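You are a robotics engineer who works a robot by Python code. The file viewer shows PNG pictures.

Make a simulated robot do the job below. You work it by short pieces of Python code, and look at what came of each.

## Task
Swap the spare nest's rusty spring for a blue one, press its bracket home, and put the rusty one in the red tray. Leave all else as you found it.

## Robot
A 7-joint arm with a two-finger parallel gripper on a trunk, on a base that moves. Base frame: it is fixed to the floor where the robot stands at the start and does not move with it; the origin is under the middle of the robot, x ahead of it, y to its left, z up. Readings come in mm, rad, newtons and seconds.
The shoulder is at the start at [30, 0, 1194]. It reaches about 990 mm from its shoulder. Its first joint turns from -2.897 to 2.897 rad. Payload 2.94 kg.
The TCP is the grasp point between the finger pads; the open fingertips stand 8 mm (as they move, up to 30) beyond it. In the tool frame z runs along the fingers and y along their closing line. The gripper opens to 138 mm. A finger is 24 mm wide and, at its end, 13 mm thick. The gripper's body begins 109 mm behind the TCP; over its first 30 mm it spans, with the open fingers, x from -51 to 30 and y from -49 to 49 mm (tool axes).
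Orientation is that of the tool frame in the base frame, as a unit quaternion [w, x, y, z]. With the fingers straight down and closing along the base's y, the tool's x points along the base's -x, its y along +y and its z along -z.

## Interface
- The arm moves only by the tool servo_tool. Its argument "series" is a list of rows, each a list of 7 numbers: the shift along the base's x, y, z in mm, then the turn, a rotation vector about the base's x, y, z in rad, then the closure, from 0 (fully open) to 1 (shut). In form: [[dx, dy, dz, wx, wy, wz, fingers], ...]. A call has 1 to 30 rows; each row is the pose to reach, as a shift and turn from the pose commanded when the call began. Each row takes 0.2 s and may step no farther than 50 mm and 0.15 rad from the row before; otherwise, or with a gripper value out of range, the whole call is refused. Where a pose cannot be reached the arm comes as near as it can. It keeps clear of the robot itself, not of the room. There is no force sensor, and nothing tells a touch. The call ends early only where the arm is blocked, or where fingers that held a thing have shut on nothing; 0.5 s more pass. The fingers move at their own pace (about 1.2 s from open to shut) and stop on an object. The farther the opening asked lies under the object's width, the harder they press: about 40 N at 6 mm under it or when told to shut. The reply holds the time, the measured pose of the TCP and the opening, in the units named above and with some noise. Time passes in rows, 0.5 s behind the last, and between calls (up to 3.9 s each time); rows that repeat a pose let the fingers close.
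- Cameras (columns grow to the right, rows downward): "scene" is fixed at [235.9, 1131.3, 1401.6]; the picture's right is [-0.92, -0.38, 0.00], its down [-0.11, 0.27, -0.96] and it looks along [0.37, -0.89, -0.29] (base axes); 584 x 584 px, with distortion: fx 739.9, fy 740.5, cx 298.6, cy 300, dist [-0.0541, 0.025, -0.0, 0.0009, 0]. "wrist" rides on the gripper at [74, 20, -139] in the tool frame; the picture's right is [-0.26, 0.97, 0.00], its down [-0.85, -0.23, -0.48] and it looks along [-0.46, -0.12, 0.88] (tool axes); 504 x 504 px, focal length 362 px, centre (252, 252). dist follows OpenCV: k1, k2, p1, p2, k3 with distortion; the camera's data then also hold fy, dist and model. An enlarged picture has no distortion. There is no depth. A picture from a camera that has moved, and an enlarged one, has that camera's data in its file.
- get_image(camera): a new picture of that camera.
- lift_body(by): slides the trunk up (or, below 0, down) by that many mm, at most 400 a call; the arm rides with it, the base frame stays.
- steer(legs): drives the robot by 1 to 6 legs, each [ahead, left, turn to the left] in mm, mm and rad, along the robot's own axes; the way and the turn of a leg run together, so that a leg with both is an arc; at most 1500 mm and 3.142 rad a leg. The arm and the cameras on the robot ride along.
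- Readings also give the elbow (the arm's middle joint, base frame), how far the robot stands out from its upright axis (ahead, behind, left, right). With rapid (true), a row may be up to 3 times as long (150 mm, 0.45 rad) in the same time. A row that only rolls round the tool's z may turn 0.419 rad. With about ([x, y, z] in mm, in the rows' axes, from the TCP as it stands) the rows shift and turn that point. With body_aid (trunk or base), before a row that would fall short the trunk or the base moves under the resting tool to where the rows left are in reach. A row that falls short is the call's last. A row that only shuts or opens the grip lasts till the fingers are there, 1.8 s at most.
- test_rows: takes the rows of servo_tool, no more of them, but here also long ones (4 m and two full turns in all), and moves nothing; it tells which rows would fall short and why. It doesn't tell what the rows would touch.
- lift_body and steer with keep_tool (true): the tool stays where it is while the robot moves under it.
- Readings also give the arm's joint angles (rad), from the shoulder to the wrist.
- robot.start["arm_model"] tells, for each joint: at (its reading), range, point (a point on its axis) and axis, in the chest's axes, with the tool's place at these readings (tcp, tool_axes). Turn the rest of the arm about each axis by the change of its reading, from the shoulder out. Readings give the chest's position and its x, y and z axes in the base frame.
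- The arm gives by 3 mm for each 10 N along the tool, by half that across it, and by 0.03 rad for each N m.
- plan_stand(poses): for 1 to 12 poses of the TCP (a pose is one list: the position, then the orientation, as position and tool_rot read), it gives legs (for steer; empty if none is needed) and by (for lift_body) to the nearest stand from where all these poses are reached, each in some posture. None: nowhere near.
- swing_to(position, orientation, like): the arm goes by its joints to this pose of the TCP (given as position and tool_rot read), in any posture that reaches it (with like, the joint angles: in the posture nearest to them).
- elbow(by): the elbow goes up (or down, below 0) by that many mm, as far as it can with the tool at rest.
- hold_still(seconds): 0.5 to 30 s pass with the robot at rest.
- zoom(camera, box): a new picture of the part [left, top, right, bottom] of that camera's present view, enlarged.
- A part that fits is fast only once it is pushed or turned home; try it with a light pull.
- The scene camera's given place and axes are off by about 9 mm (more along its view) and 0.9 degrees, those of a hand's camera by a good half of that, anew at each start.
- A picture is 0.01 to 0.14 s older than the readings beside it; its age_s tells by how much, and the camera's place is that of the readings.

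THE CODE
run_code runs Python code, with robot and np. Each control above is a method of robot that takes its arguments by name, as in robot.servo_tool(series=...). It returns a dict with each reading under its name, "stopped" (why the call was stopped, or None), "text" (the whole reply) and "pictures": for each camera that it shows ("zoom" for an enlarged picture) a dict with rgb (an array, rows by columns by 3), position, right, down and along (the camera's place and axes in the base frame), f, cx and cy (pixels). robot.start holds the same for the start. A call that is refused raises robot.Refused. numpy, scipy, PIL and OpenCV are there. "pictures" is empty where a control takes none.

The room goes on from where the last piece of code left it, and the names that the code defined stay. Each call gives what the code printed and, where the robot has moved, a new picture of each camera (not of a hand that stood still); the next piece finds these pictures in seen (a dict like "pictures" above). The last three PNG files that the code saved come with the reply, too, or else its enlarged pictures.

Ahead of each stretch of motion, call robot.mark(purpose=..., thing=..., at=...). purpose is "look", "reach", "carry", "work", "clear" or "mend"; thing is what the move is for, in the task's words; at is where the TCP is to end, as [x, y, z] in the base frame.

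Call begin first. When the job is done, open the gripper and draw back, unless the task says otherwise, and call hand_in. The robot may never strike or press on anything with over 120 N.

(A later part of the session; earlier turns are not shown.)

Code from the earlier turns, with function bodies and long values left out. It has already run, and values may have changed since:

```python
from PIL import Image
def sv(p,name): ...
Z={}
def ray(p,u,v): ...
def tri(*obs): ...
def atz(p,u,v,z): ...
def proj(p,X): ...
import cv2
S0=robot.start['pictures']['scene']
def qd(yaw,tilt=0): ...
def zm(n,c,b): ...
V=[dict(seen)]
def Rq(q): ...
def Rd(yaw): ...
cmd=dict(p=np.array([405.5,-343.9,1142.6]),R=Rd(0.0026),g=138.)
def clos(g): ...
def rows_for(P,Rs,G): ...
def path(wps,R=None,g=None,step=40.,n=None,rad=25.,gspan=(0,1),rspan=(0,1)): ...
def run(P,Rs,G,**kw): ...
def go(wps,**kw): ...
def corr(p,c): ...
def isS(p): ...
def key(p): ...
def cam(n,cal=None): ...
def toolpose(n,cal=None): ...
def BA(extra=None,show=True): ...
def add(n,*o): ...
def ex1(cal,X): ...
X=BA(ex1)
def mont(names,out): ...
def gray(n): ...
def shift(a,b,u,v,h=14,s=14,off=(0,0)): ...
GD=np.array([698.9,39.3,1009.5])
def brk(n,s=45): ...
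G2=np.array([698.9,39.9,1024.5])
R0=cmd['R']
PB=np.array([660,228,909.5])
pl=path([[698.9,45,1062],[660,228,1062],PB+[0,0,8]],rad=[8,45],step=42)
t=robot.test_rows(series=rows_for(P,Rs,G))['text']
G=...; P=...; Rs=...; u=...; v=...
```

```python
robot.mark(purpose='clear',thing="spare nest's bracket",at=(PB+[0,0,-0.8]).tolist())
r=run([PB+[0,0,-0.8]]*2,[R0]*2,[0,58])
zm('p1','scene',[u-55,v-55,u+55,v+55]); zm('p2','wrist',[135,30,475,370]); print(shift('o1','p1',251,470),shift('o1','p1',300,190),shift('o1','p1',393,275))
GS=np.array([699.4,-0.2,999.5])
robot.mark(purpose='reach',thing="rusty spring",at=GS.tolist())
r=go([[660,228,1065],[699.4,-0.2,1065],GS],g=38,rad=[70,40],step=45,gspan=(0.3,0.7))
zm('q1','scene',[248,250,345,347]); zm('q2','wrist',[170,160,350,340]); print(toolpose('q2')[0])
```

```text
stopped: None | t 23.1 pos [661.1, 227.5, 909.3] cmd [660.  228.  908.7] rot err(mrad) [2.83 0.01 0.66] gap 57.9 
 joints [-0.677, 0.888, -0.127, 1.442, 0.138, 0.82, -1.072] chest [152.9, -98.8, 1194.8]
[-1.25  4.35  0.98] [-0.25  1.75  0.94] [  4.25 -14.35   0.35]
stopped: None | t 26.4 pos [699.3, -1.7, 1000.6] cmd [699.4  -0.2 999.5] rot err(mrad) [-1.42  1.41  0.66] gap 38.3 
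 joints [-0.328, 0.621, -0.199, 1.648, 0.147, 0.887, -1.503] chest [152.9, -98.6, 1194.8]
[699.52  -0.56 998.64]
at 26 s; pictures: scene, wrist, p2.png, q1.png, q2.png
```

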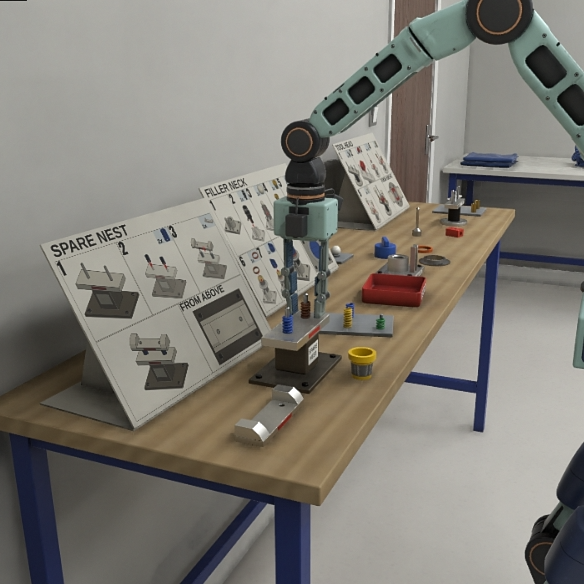

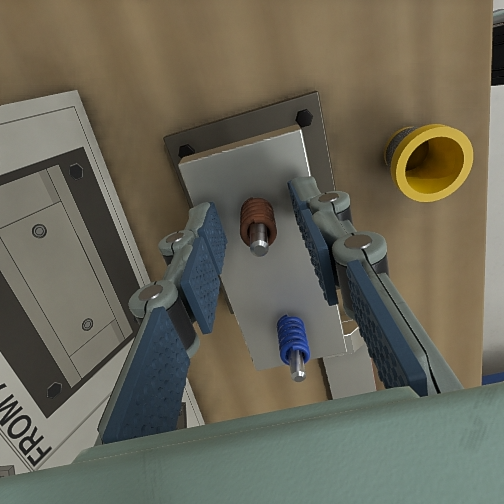

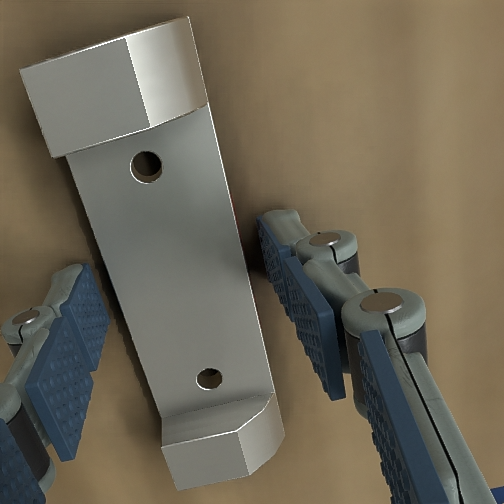

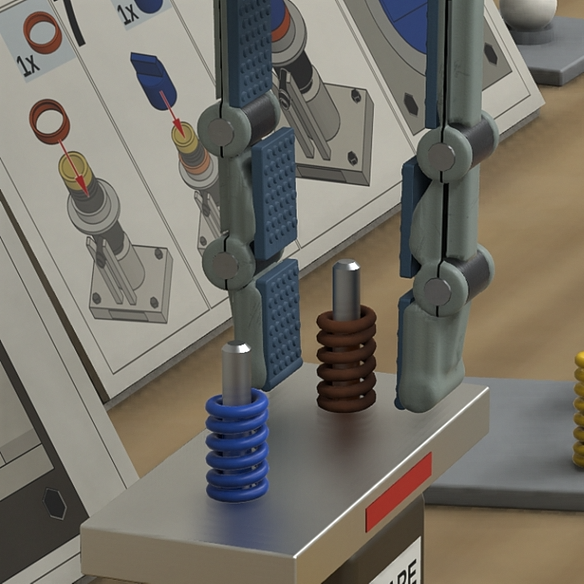

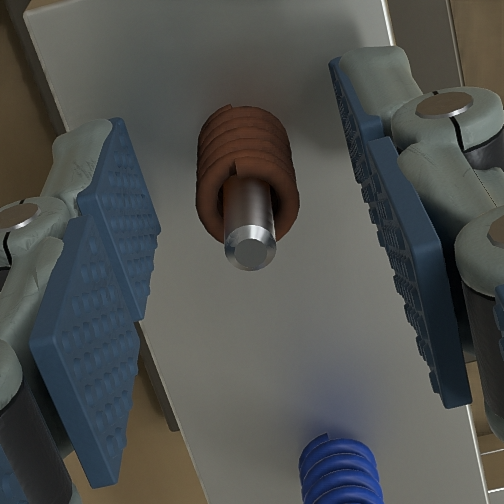

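```python
tz=np.mean([tri((cam('w3'),352,186),(cam('a2'),350,110))[0][2],tri((cam('w3'),42,281),(cam('a2'),21,228))[0][2]])
TC=np.array([atz(cam('a2'),*p,tz) for p in [(350,102),(15,224),(170,459),(476,357)]]); print(TC,TC.mean(0))
print('jig post',tri((cam(V[0]['wrist']),96,396),(cam(S0),416,246)), 'pin now',atz(cam('q2'),250,252,1009))
zm('q3','scene',[u-55,v-55,u+55,v+55])
robot.mark(purpose='reach',thing="rusty spring",at=GS.tolist())
r=run([GS],[R0],[8])
zm('r0','scene',[248,250,345,347]); zm('r2','wrist',[215,185,299,269])
robot.mark(purpose='carry',thing="rusty spring",at=(GS+[0,0,58]).tolist())
r=go([GS+[0,0,58]],n=6)
zm('r1','scene',[248,250,345,347]); zm('r3','wrist',[215,185,299,269]); print(toolpose('r3')[0]); mont(['r0','r1'],'m1.png'); mont(['r2','r3'],'m2.png')
```

```text
[[ 587.51 -375.    914.41]
 [ 605.18 -501.53  914.41]
 [ 732.5  -485.61  914.41]
 [ 712.86 -358.05  914.41]] [ 659.51 -430.05  914.41]
jig post (array([ 663.52, -630.32,  952.87]), [0.61, 0.61]) pin now [ 699.21    0.19 1009.  ]
stopped: None | t 27.1 pos [699.2, -2.0, 1000.5] cmd [699.4  -0.2 999.5] rot err(mrad) [-2.83 -0.01  0.66] gap 17.9 
 joints [-0.328, 0.621, -0.199, 1.649, 0.147, 0.887, -1.503] chest [153.0, -98.8, 1194.9]
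stopped: None | t 28.7 pos [698.9, -0.3, 1058.2] cmd [ 699.4   -0.2 1057.5] rot err(mrad) [-1.42  1.41  0.66] gap 17.9 
 joints [-0.332, 0.539, -0.202, 1.6, 0.119, 1.016, -1.48] chest [153.0, -98.8, 1194.9]
[ 700.35   -0.1  1055.84]
at 29 s; pictures: scene, wrist, r3.png, m1.png, m2.png
```

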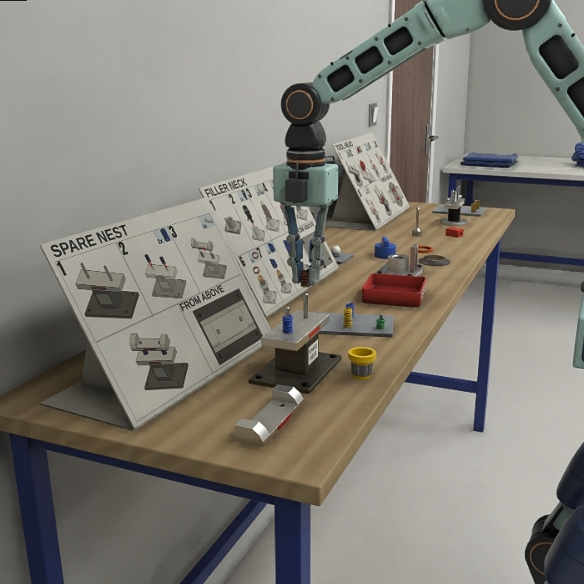

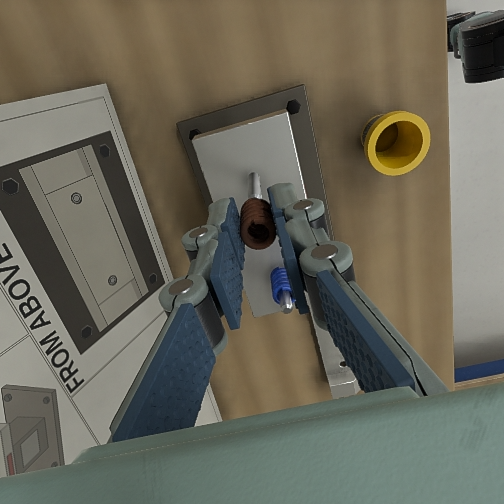

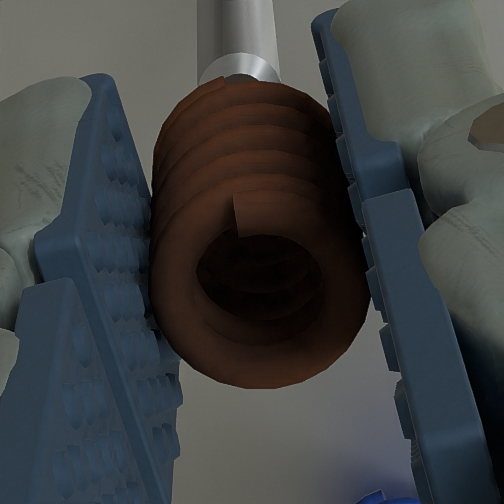

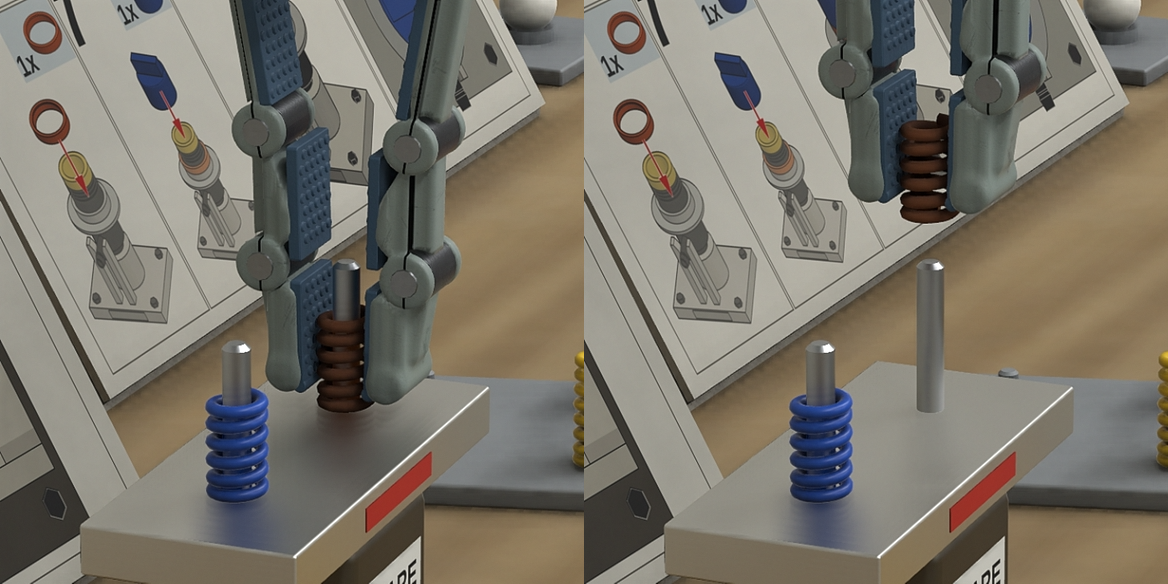

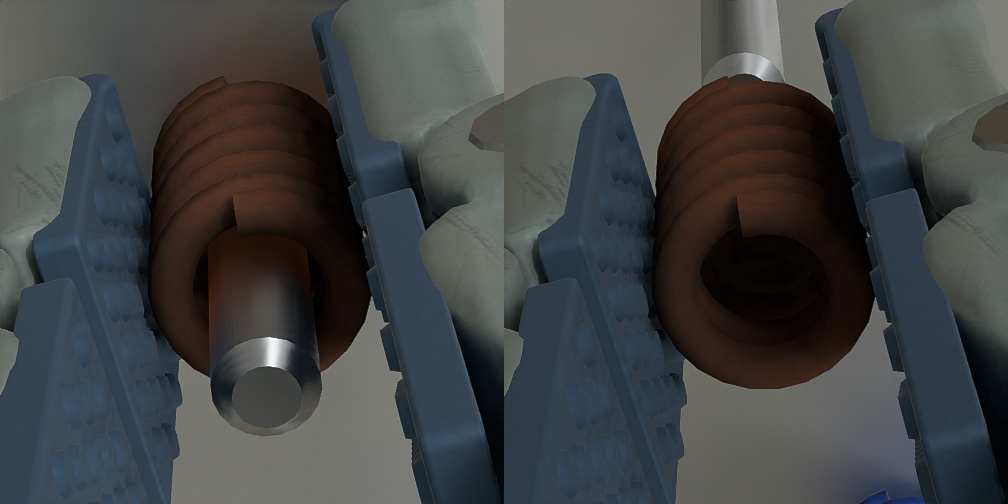

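```python
PT=np.array([660,-426,918.0])
pl=path([[660,-426,1020],PT],rad=60,step=46)
t=robot.test_rows(series=rows_for(*pl))['text']; print(t)
if 'every row' in t:
    robot.mark(purpose='carry',thing="rusty spring (to the red tray)",at=PT.tolist())
    r=run(*pl)
    zm('s1','scene',[340,225,437,322]); print(toolpose(robot.get_image(camera='wrist')['pictures']['wrist'])[0])
```

```text
every row is in reach
stopped: None | t 32.4 pos [660.5, -427.8, 918.9] cmd [ 660. -426.  918.] rot err(mrad) [-4.25  1.4   0.66] gap 17.9 
 joints [0.461, 0.885, -0.223, 1.433, 0.229, 0.848, -2.33] chest [152.9, -98.7, 1195.7]
[ 660.15 -426.18  918.16]
at 32 s; pictures: scene, wrist, s1.png
```

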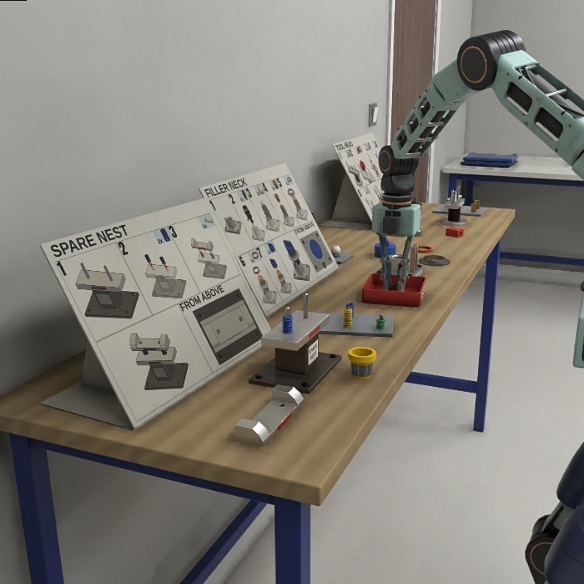

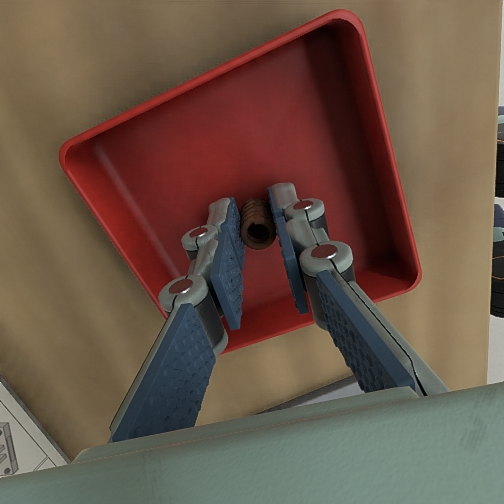

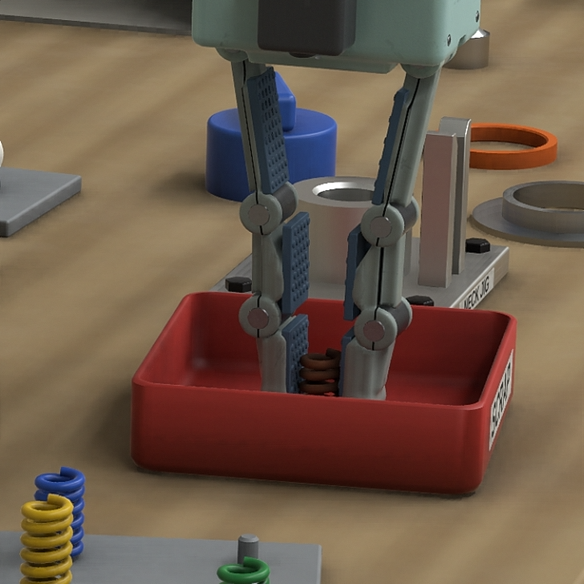

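```python
robot.mark(purpose='clear',thing="rusty spring",at=(PT+[0,0,-0.6]).tolist())
r=run([PT+[0,0,-0.6]]*2,[R0]*2,[8,38])
GBl=np.array([699.2,-240,922.7])
robot.mark(purpose='reach',thing="blue spring",at=GBl.tolist())
r=go([[660,-426,995],[699.2,-240,995],[699.2,-240,955]],rad=[45,35],step=45)
zm('t1','scene',[300,255,397,352]); zm('t2','wrist',[210,150,294,234]); print(toolpose('t2')[0])
```

```text
stopped: None | t 33.3 pos [661.6, -426.3, 917.2] cmd [ 660.  -426.   917.4] rot err(mrad) [-4.25  1.4   0.66] gap 38.0 
 joints [0.461, 0.887, -0.223, 1.435, 0.229, 0.845, -2.33] chest [153.0, -98.8, 1195.7]
stopped: None | t 35.7 pos [699.4, -240.3, 954.4] cmd [ 699.2 -240.   955. ] rot err(mrad) [-4.24 -1.43  0.66] gap 38.0 
 joints [0.099, 0.723, -0.239, 1.632, 0.213, 0.812, -2.002] chest [153.0, -98.9, 1195.5]
[ 699.23 -239.67  954.99]
at 36 s; pictures: scene, wrist, t1.png, t2.png
```

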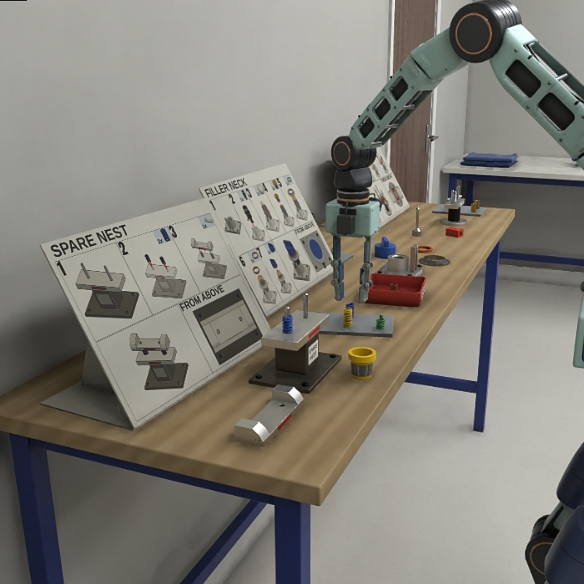

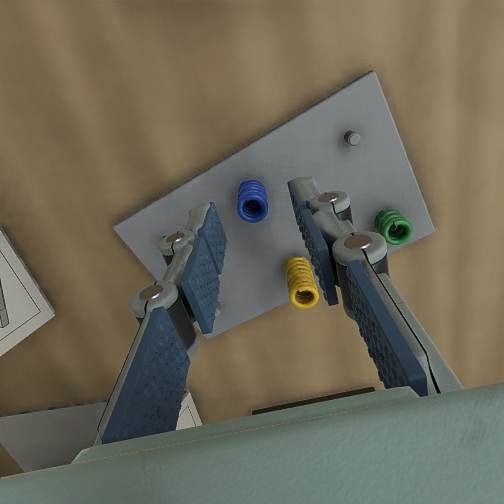

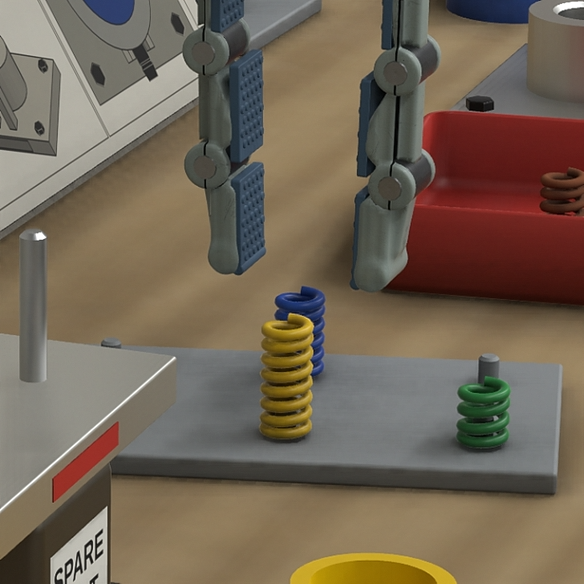

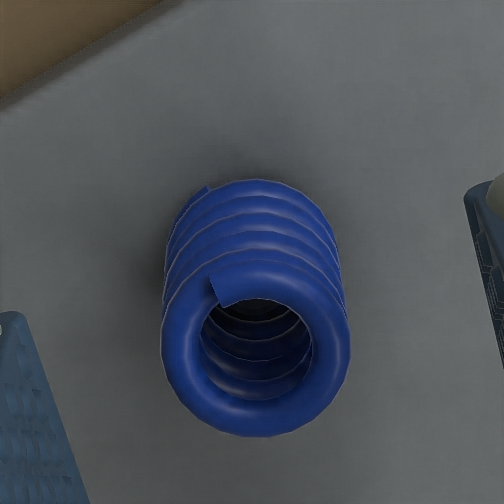

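```python
for z in (914,915,916): print(atz(cam('t2'),256,345,z))
print('tri',tri((cam('t2'),256,345),(cam('t1'),300,299)))
print('peg',tri((cam(seen['wrist']),353,139.5),(cam('t1'),489,357)),X['peg_fm'])
t,R=toolpose('r2'); print('rusty in hand',R.T@(atz(cam('r2'),260,281,t[2]-35.3+27.5)-t))
t,R=toolpose('t2'); print('blue in hand',R.T@(atz(cam('t2'),256,345,915)-t))
```

```text
[ 701.16 -238.7   914.  ]
[ 701.07 -239.08  915.  ]
[ 700.98 -239.45  916.  ]
tri (array([ 700.37, -239.38,  915.19]), [0.71, 0.71])
peg (array([ 638.23, -256.13,  896.95]), [1.04, 1.04]) [ 637.43 -256.76  896.61]
rusty in hand [-0.83  0.39  7.8 ]
blue in hand [-0.69 -1.85 39.99]
at 36 s; pictures: none, as the robot has not moved
```

```python
GBl=np.array([700.8,-239.6,922.7])
robot.mark(purpose='reach',thing="blue spring",at=GBl.tolist())
P,Rs,G=path([GBl],n=4,g=32)
r=run(P+[P[-1]],Rs+[R0],G+[8])
zm('u0','wrist',[215,185,299,269])
if r['stopped'] is None and 14<r['finger_gap']<21:
    HS=GS+[0,0,50]
    robot.mark(purpose='carry',thing="blue spring (to the empty pin)",at=GS.tolist())
    r=go([[700.8,-239.6,1010],[699.6,-80,1064],[699.4,-0.2,1064],HS],rad=[45,40,12],step=42)
    zm('u1','scene',[248,250,345,347]); zm('u2','wrist',[215,185,299,269]); zm('u3','wrist',[213,160,297,244]); print(toolpose('u2')[0]); mont(['r1','u1'],'m1.png'); mont(['r3','u2'],'m2.png')
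```

```text
stopped: None | t 37.5 pos [701.3, -241.1, 921.5] cmd [ 700.8 -239.6  922.7] rot err(mrad) [-1.42  1.41  3.49] gap 16.8 
 joints [0.113, 0.784, -0.218, 1.627, 0.222, 0.756, -2.005] chest [153.0, -98.8, 1195.4]
stopped: None | t 40.3 pos [699.8, 0.3, 1051.9] cmd [ 699.4   -0.2 1049.5] rot err(mrad) [-2.83 -0.01  0.66] gap 16.8 
 joints [-0.347, 0.55, -0.223, 1.604, 0.134, 1.002, -1.491] chest [153.0, -98.9, 1195.0]
[ 698.59    0.58 1050.99]
at 40 s; pictures: scene, wrist, u3.png, m1.png, m2.png
```

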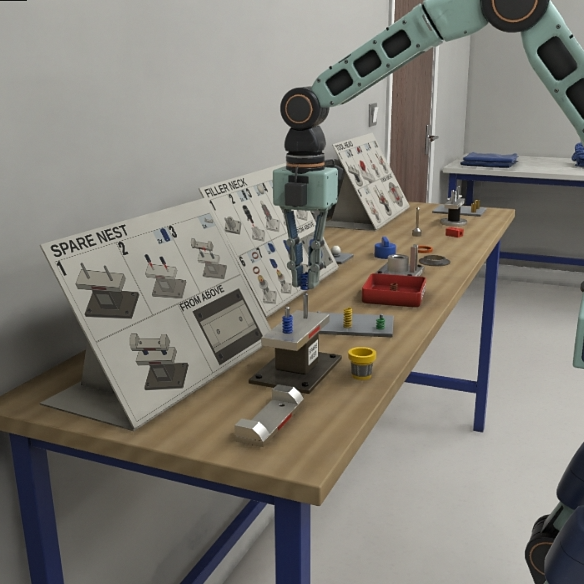

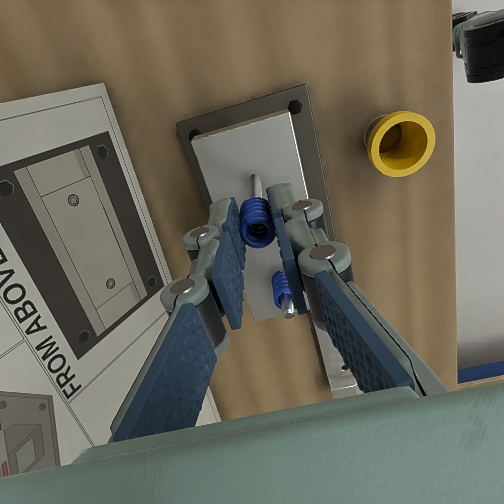

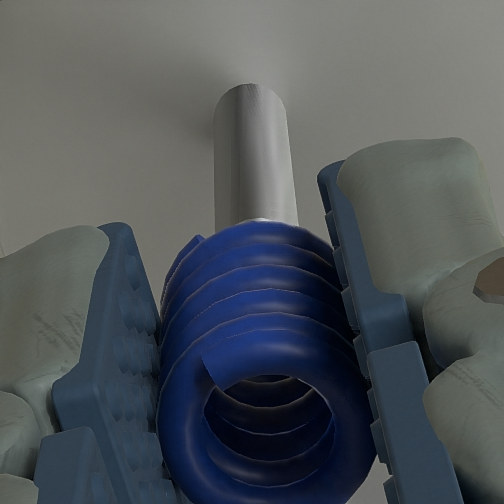

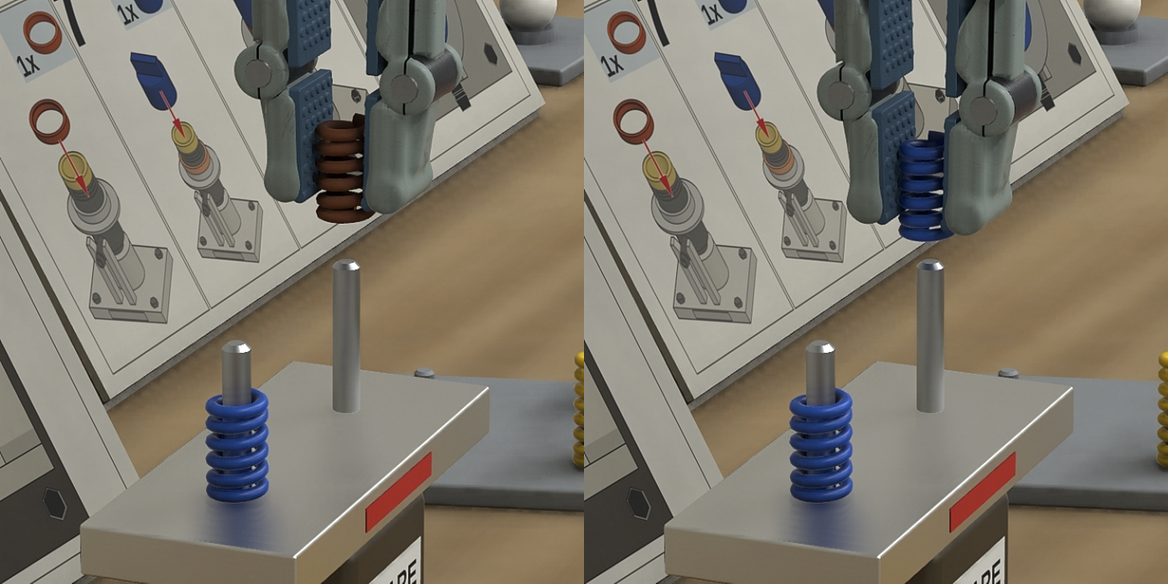

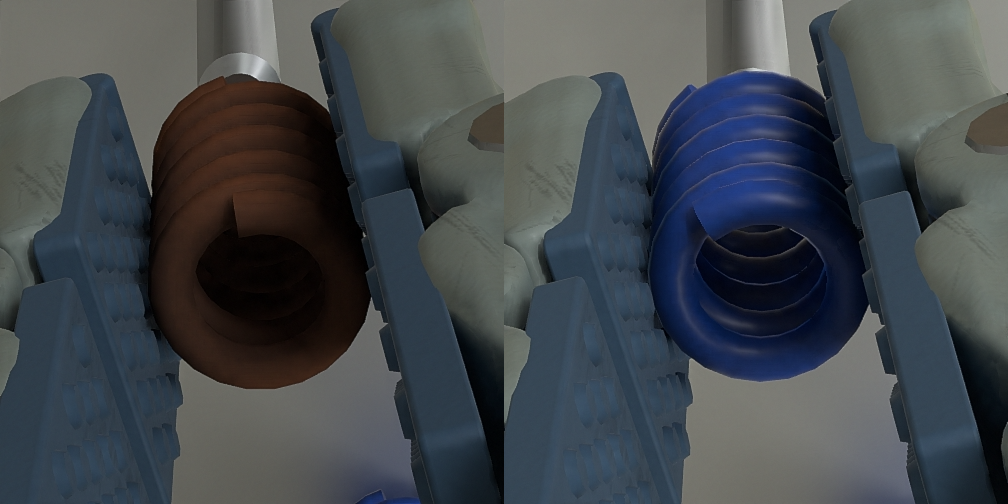

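```python
PS=np.array([699.1,0.2,999.3])
robot.mark(purpose='carry',thing="blue spring (onto the pin)",at=PS.tolist())
P=[[699.1,0.1,z] for z in (1046,1040,1031,1018,1007,1001)]+[PS]
r=run(P,[R0]*7,[8]*7)
zm('v1','scene',[248,250,345,347]); zm('v2','wrist',[215,185,299,269]); print(toolpose('v2')[0]); mont(['r0','v1'],'m1.png'); mont(['u2','v2'],'m2.png')
```

```text
stopped: None | t 42.1 pos [700.8, -0.5, 1000.1] cmd [699.1   0.2 999.3] rot err(mrad) [-2.84  2.82  0.66] gap 16.8 
 joints [-0.33, 0.623, -0.201, 1.648, 0.148, 0.887, -1.501] chest [153.0, -98.8, 1195.0]
[699.64  -1.43 998.69]
at 42 s; pictures: scene, wrist, v2.png, m1.png, m2.png
```

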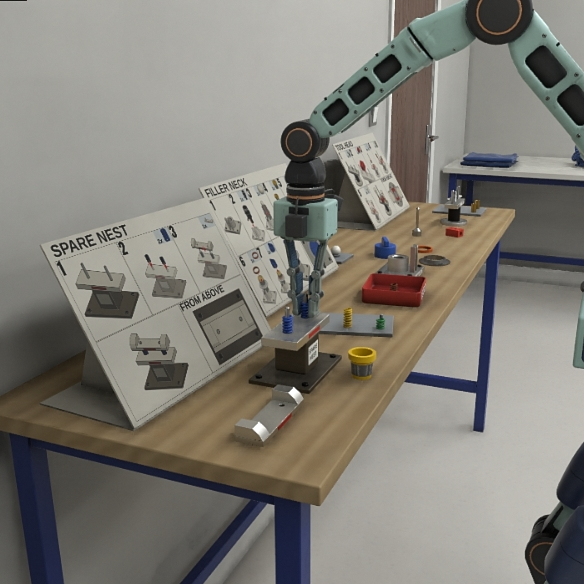

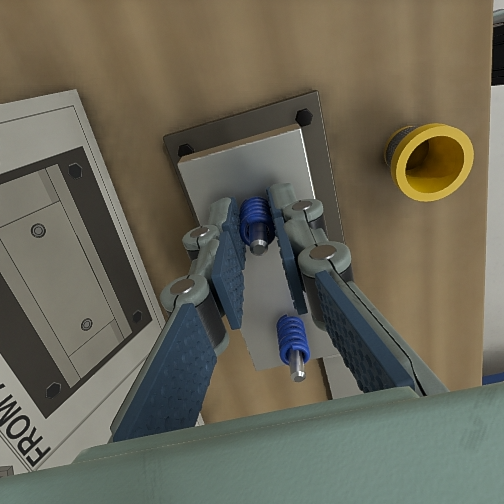

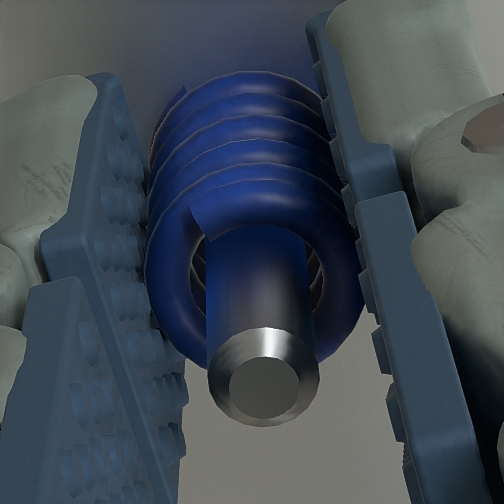

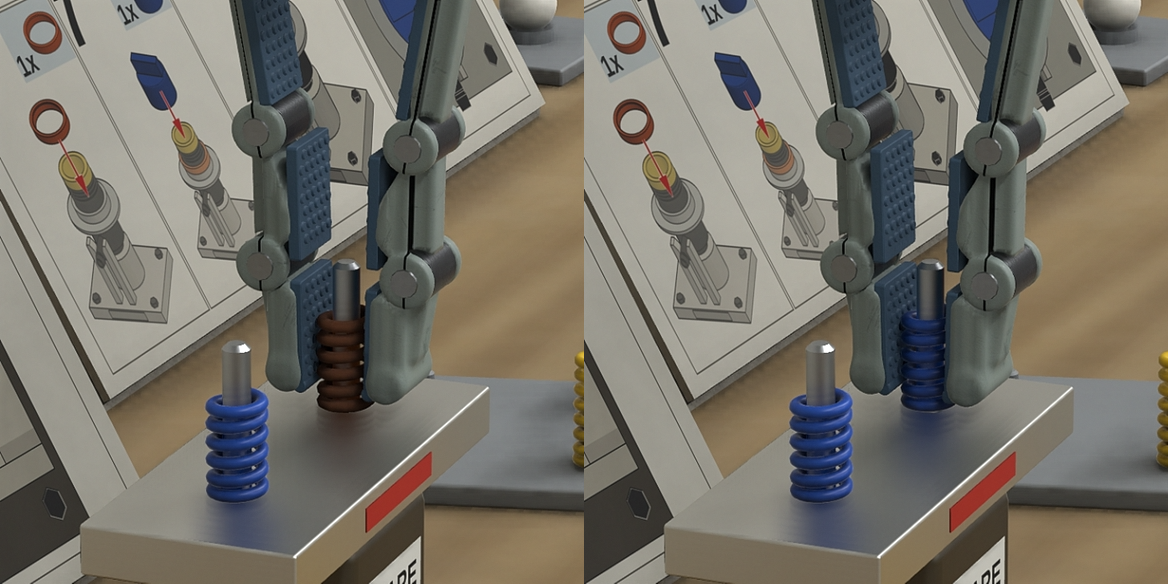

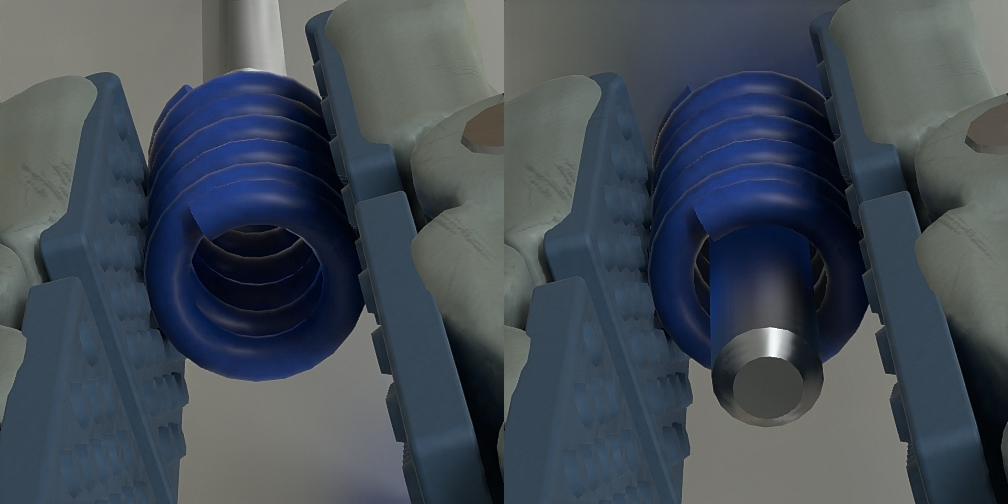

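```python
robot.mark(purpose='clear',thing="blue spring",at=PS.tolist())
r=run([PS],[R0],[38])
zm('w5','scene',[248,250,345,347])
a=np.asarray(Z['q1']['rgb']).astype('uint8')[250:430,290:400];b=np.asarray(Z['w5']['rgb']).astype('uint8')[250:430,290:400]
Image.fromarray(cv2.resize(np.concatenate([a,b],1),None,fx=5,fy=5,interpolation=cv2.INTER_CUBIC)).save('m1.png')
zm('w6','scene',[u-55,v-55,u+55,v+55]); print(shift('p1','w6',251,470),shift('p1','w6',300,190),shift('p1','w6',197,390))
```

```text
stopped: None | t 42.8 pos [700.8, -0.5, 1000.0] cmd [699.1   0.2 999.3] rot err(mrad) [-2.83 -0.01  0.66] gap 37.7 
 joints [-0.33, 0.623, -0.201, 1.648, 0.148, 0.887, -1.501] chest [153.0, -98.8, 1195.0]
[ 0.15 -0.15  1.  ] [-0.45  1.05  0.95] [ 0.85 -0.55  0.96]
at 43 s; pictures: scene, wrist, w5.png, m1.png, w6.png
```

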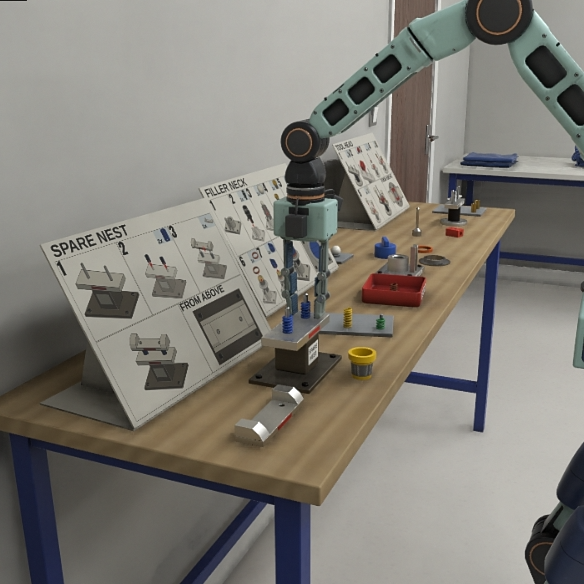

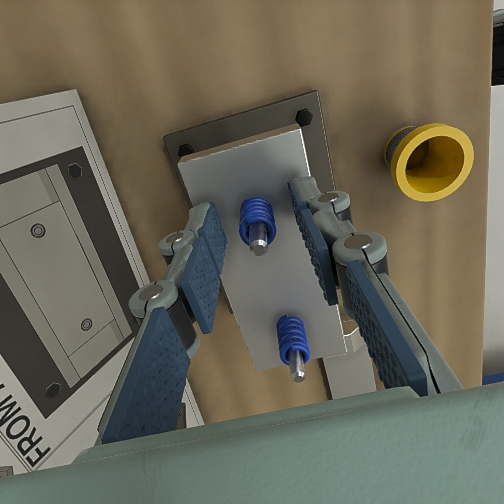

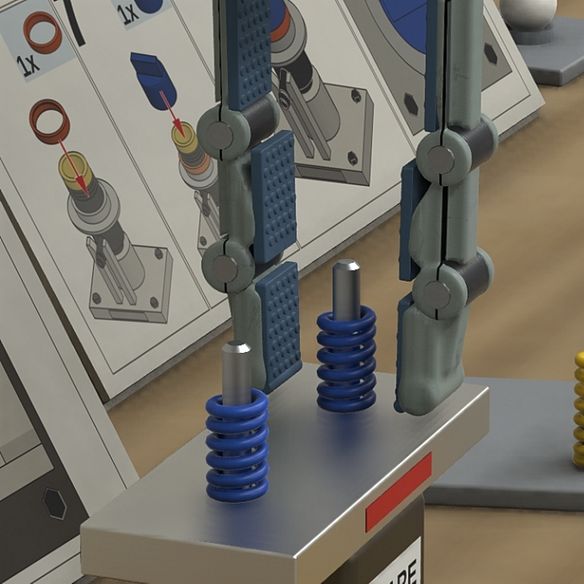

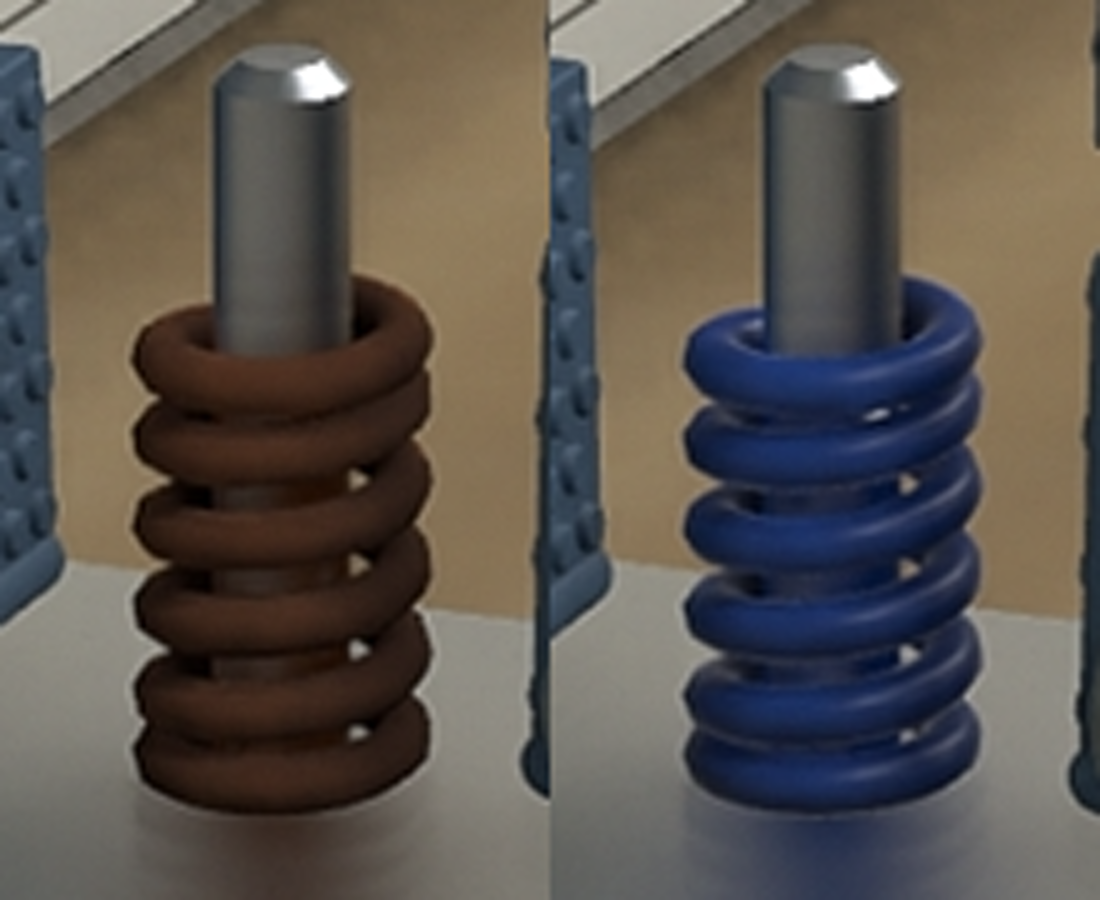

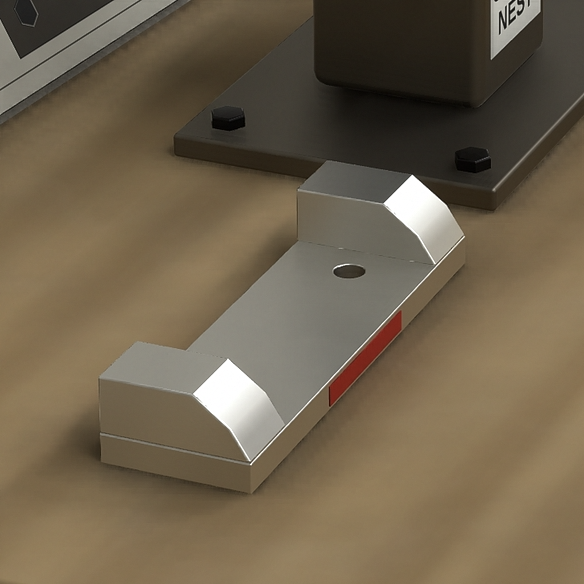

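```python
PB2=np.array([660,228,908.7])
robot.mark(purpose='reach',thing="spare nest's bracket",at=PB2.tolist())
P,Rs,G=path([[699.1,0.2,1062],[660,228,1062],PB2+[0,0,2]],g=60,rad=[35,70],step=45,gspan=(0.15,0.5))
r=run(P+[PB2],Rs+[R0],G+[60])
zm('x1','scene',[u-55,v-55,u+55,v+55]); zm('x2','wrist',[135,30,475,370]); print(shift('p2','x2',146,167,h=22),shift('p2','x2',209,379,h=22))
```

```text
stopped: None | t 46.1 pos [660.9, 226.4, 909.1] cmd [660.  228.  908.7] rot err(mrad) [ 1.42 -1.41  0.66] gap 60.0 
 joints [-0.682, 0.888, -0.138, 1.445, 0.145, 0.819, -1.077] chest [152.9, -98.9, 1195.1]
[2.35 7.15 1.  ] [1.75 5.15 0.99]
at 46 s; pictures: scene, wrist, x1.png, x2.png
```

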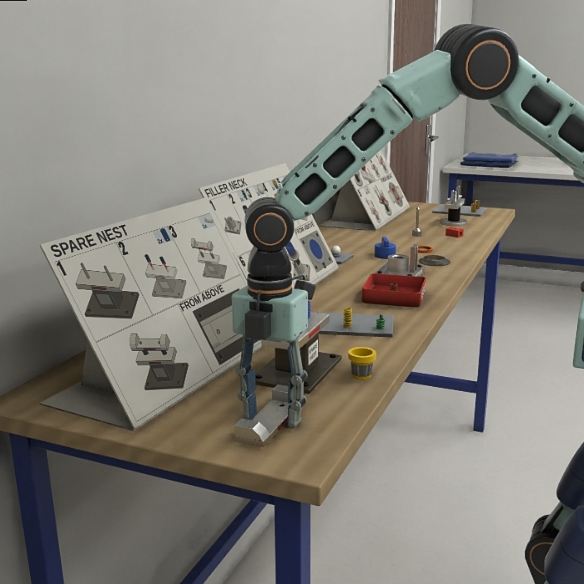

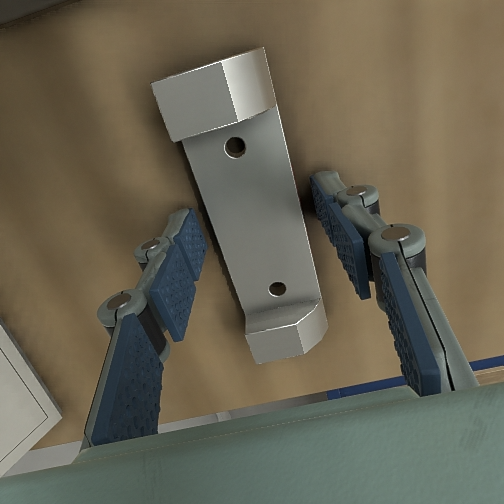

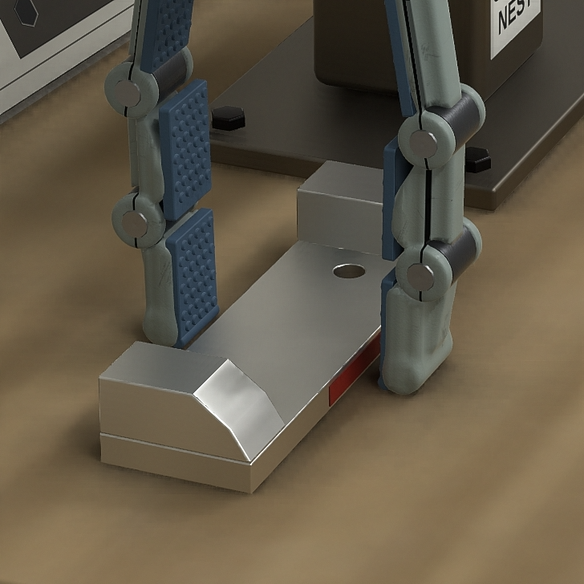

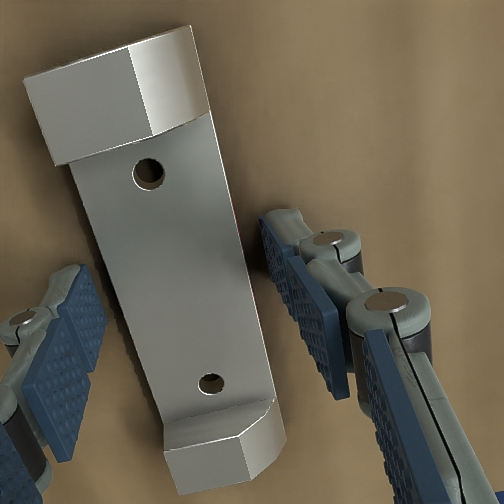

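```python
PB3=PB2+[0,1.5,0]
r=run([PB3,PB3],[R0]*2,[54,0])
zm('y2','wrist',[135,30,475,370]); print(shift('o2','y2',146,167,h=22),shift('o2','y2',209,379,h=22))
if r['stopped'] is None and 42<r['finger_gap']<47:
    HB=np.array([698.9,39.5,1044])
    robot.mark(purpose='carry',thing="spare nest's bracket (back onto its pins)",at=[698.9,39.5,1024])
    r=go([[660,229.5,1064],[698.9,39.5,1064],HB],rad=[45,18],step=40)
    zm('z1','scene',[248,250,345,347]); zm('z2','wrist',[135,30,475,370]); zm('z3','wrist',[192,102,276,186]); print(shift('o2','z2',146,167,h=22),shift('o2','z2',209,379,h=22)); print(toolpose('z2')[0])
```

```text
stopped: None | t 47.5 pos [659.7, 227.4, 910.0] cmd [660.  229.5 908.7] rot err(mrad) [ 2.84 -2.82  0.66] gap 44.8 
 joints [-0.684, 0.887, -0.138, 1.445, 0.145, 0.819, -1.075] chest [152.8, -98.9, 1195.0]
[1.55 2.85 0.99] [0.35 0.75 0.99]
stopped: None | t 50.5 pos [699.2, 37.5, 1044.3] cmd [ 698.9   39.5 1044. ] rot err(mrad) [ 2.84 -2.82  0.66] gap 44.8 
 joints [-0.407, 0.574, -0.211, 1.585, 0.136, 0.995, -1.419] chest [153.1, -98.8, 1195.3]
[1.65 2.45 0.89] [1.55 1.45 0.66]
[ 698.95   39.1  1044.38]
at 50 s; pictures: scene, wrist, z1.png, z2.png, z3.png
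```

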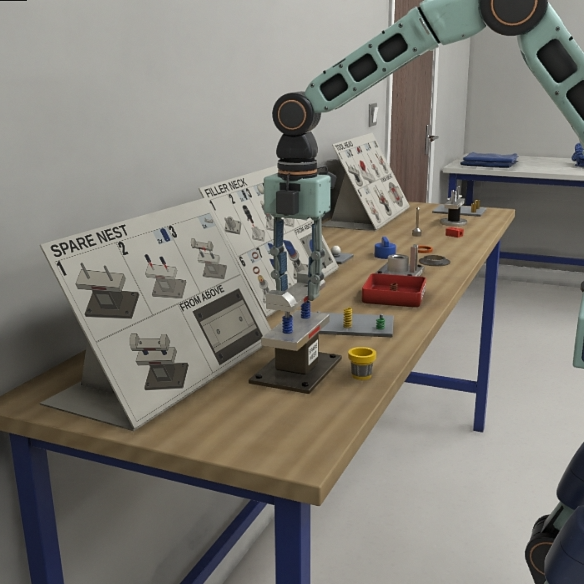

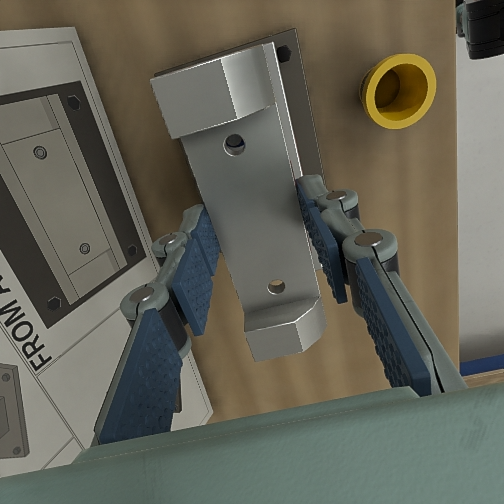

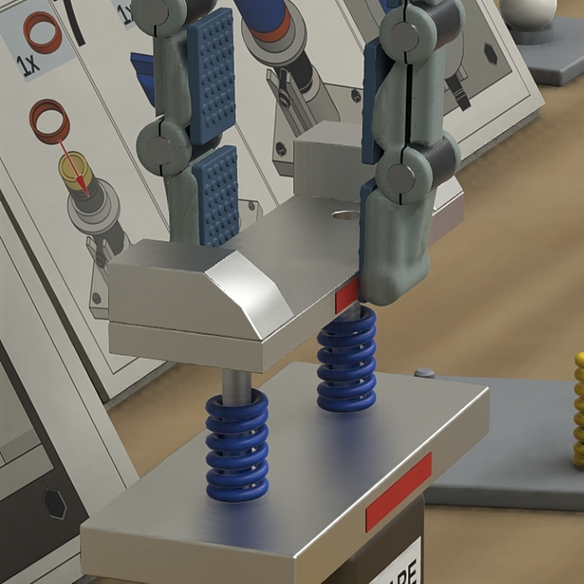

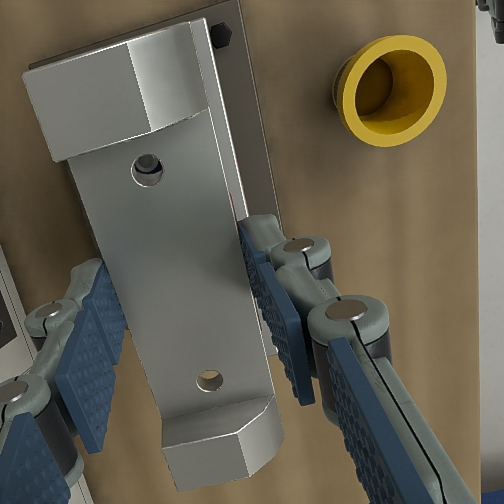

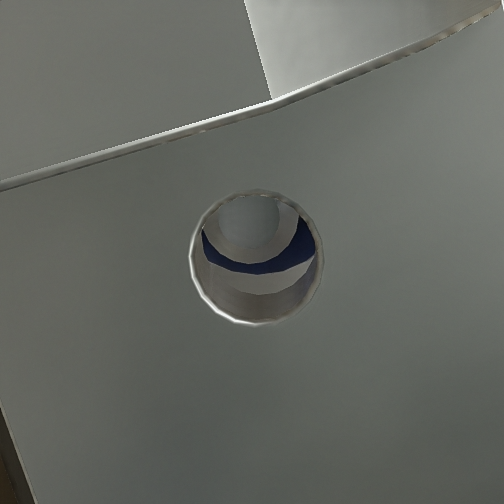

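```python
print(atz(cam('z3'),257,257,1024.3),atz(cam('z3'),249,218,1009))
for k,uu,vv in [('p front',262,425),('p top',205,345),('m top',293,206),('p back',112,396)]: print(k,shift('d3','z1',uu,vv,h=12,s=12,off=(0,-70)))
print(proj(cam('z1'),X['p_of']+[0,0,20])-proj(cam('z1'),X['p_of']),proj(cam('z1'),X['m_ib']+[0,0,20])-proj(cam('z1'),X['m_ib']))
```

```text
[ 698.88    1.29 1024.3 ] [ 699.99    1.15 1009.  ]
p front [ 1.25 -1.25  0.96]
p top [ 0.75 -0.45  0.95]
m top [ 3.55 10.65  0.73]
p back [  7.65 -10.55   0.34]
[ -0.66 -72.26] [ -0.17 -66.15]
at 50 s; pictures: none, as the robot has not moved
```

```python
P=[[699.6,39.6,z] for z in (1041,1036,1030,1026,1024.3)]
r=run(P,[R0]*5,[0]*5)
zm('A1','scene',[248,250,345,347]); zm('A2','wrist',[135,30,475,370]); print(toolpose('A2')[0]); brk('A1',20); print(shift('z2','A2',150,131,h=18),shift('z2','A2',237,433,h=18))
```

```text
stopped: None | t 51.7 pos [699.5, 39.0, 1026.7] cmd [ 699.6   39.6 1024.3] rot err(mrad) [ 2.84 -2.82 -2.17] gap 44.8 
 joints [-0.403, 0.6, -0.204, 1.6, 0.14, 0.953, -1.421] chest [153.2, -99.2, 1195.3]
[ 698.37   38.5  1024.63]
p front [-0.45 -3.45  0.95]; p top [-0.35 -2.65  0.96]; m top [ 0.25 -1.95  0.98]; [-0.15  0.15  1.  ] [-0.35  0.25  1.  ]
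at 52 s; pictures: scene, wrist, A1.png, A2.png
```

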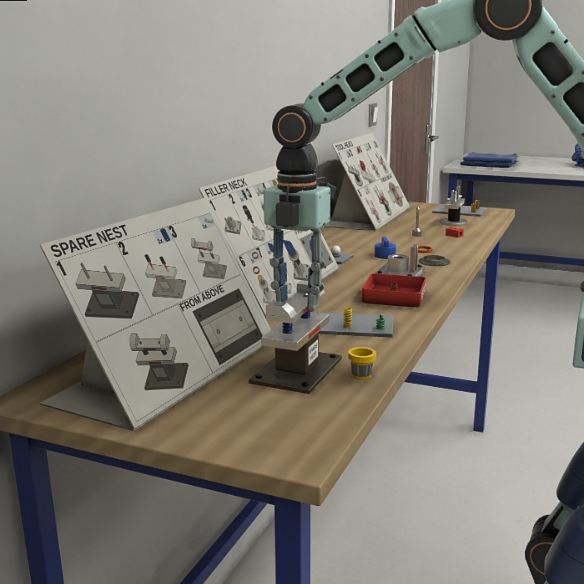

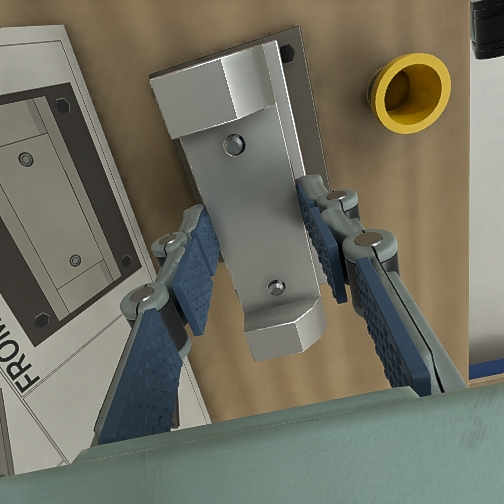

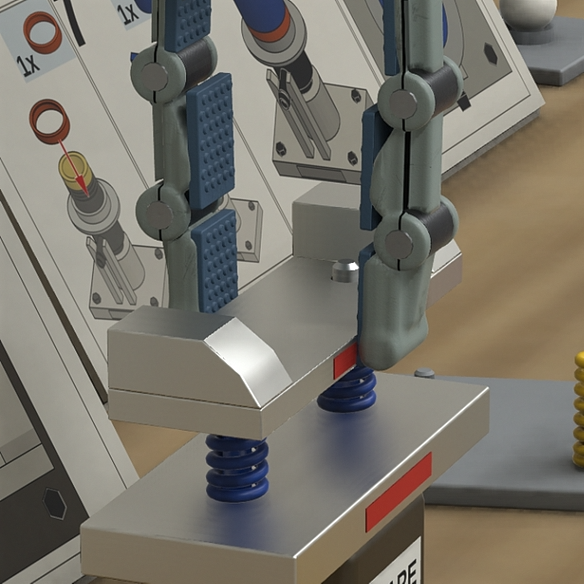

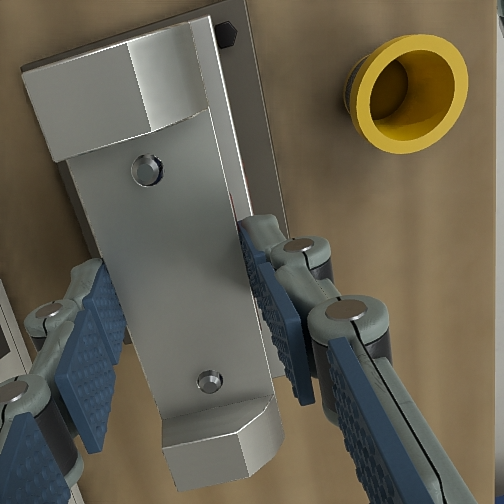

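```python
robot.mark(purpose='work',thing="spare nest's bracket (press it home)",at=[699.5,39.6,1014.5])
P=[[699.5,39.6,z] for z in (1021.5,1018,1015.5,1014.5)]
r=run(P,[R0]*4,[0]*4)
zm('B1','scene',[248,250,345,347]); zm('B2','wrist',[135,30,475,370]); print(toolpose('B2')[0]); brk('B1',20); print(shift('z2','B2',150,131,h=18),shift('z2','B2',237,433,h=18,s=30)); print('finger',shift('A1','B1',400,245,h=20,s=45))
```

```text
stopped: None | t 52.8 pos [699.6, 37.8, 1024.3] cmd [ 699.5   39.6 1014.5] rot err(mrad) [ 2.84 -2.82  0.66] gap 44.8 
 joints [-0.398, 0.609, -0.201, 1.592, 0.14, 0.955, -1.421] chest [150.6, -99.9, 1193.8]
[ 697.53   37.33 1023.23]
p front [-0.55 -0.15  0.97]; p top [-0.35  0.45  0.96]; m top [0.45 0.55 0.99]; [-0.15  0.05  1.  ] [-0.35  0.35  0.98]
finger [-0.35  3.25  0.98]
at 53 s; pictures: scene, wrist, B1.png, B2.png
```

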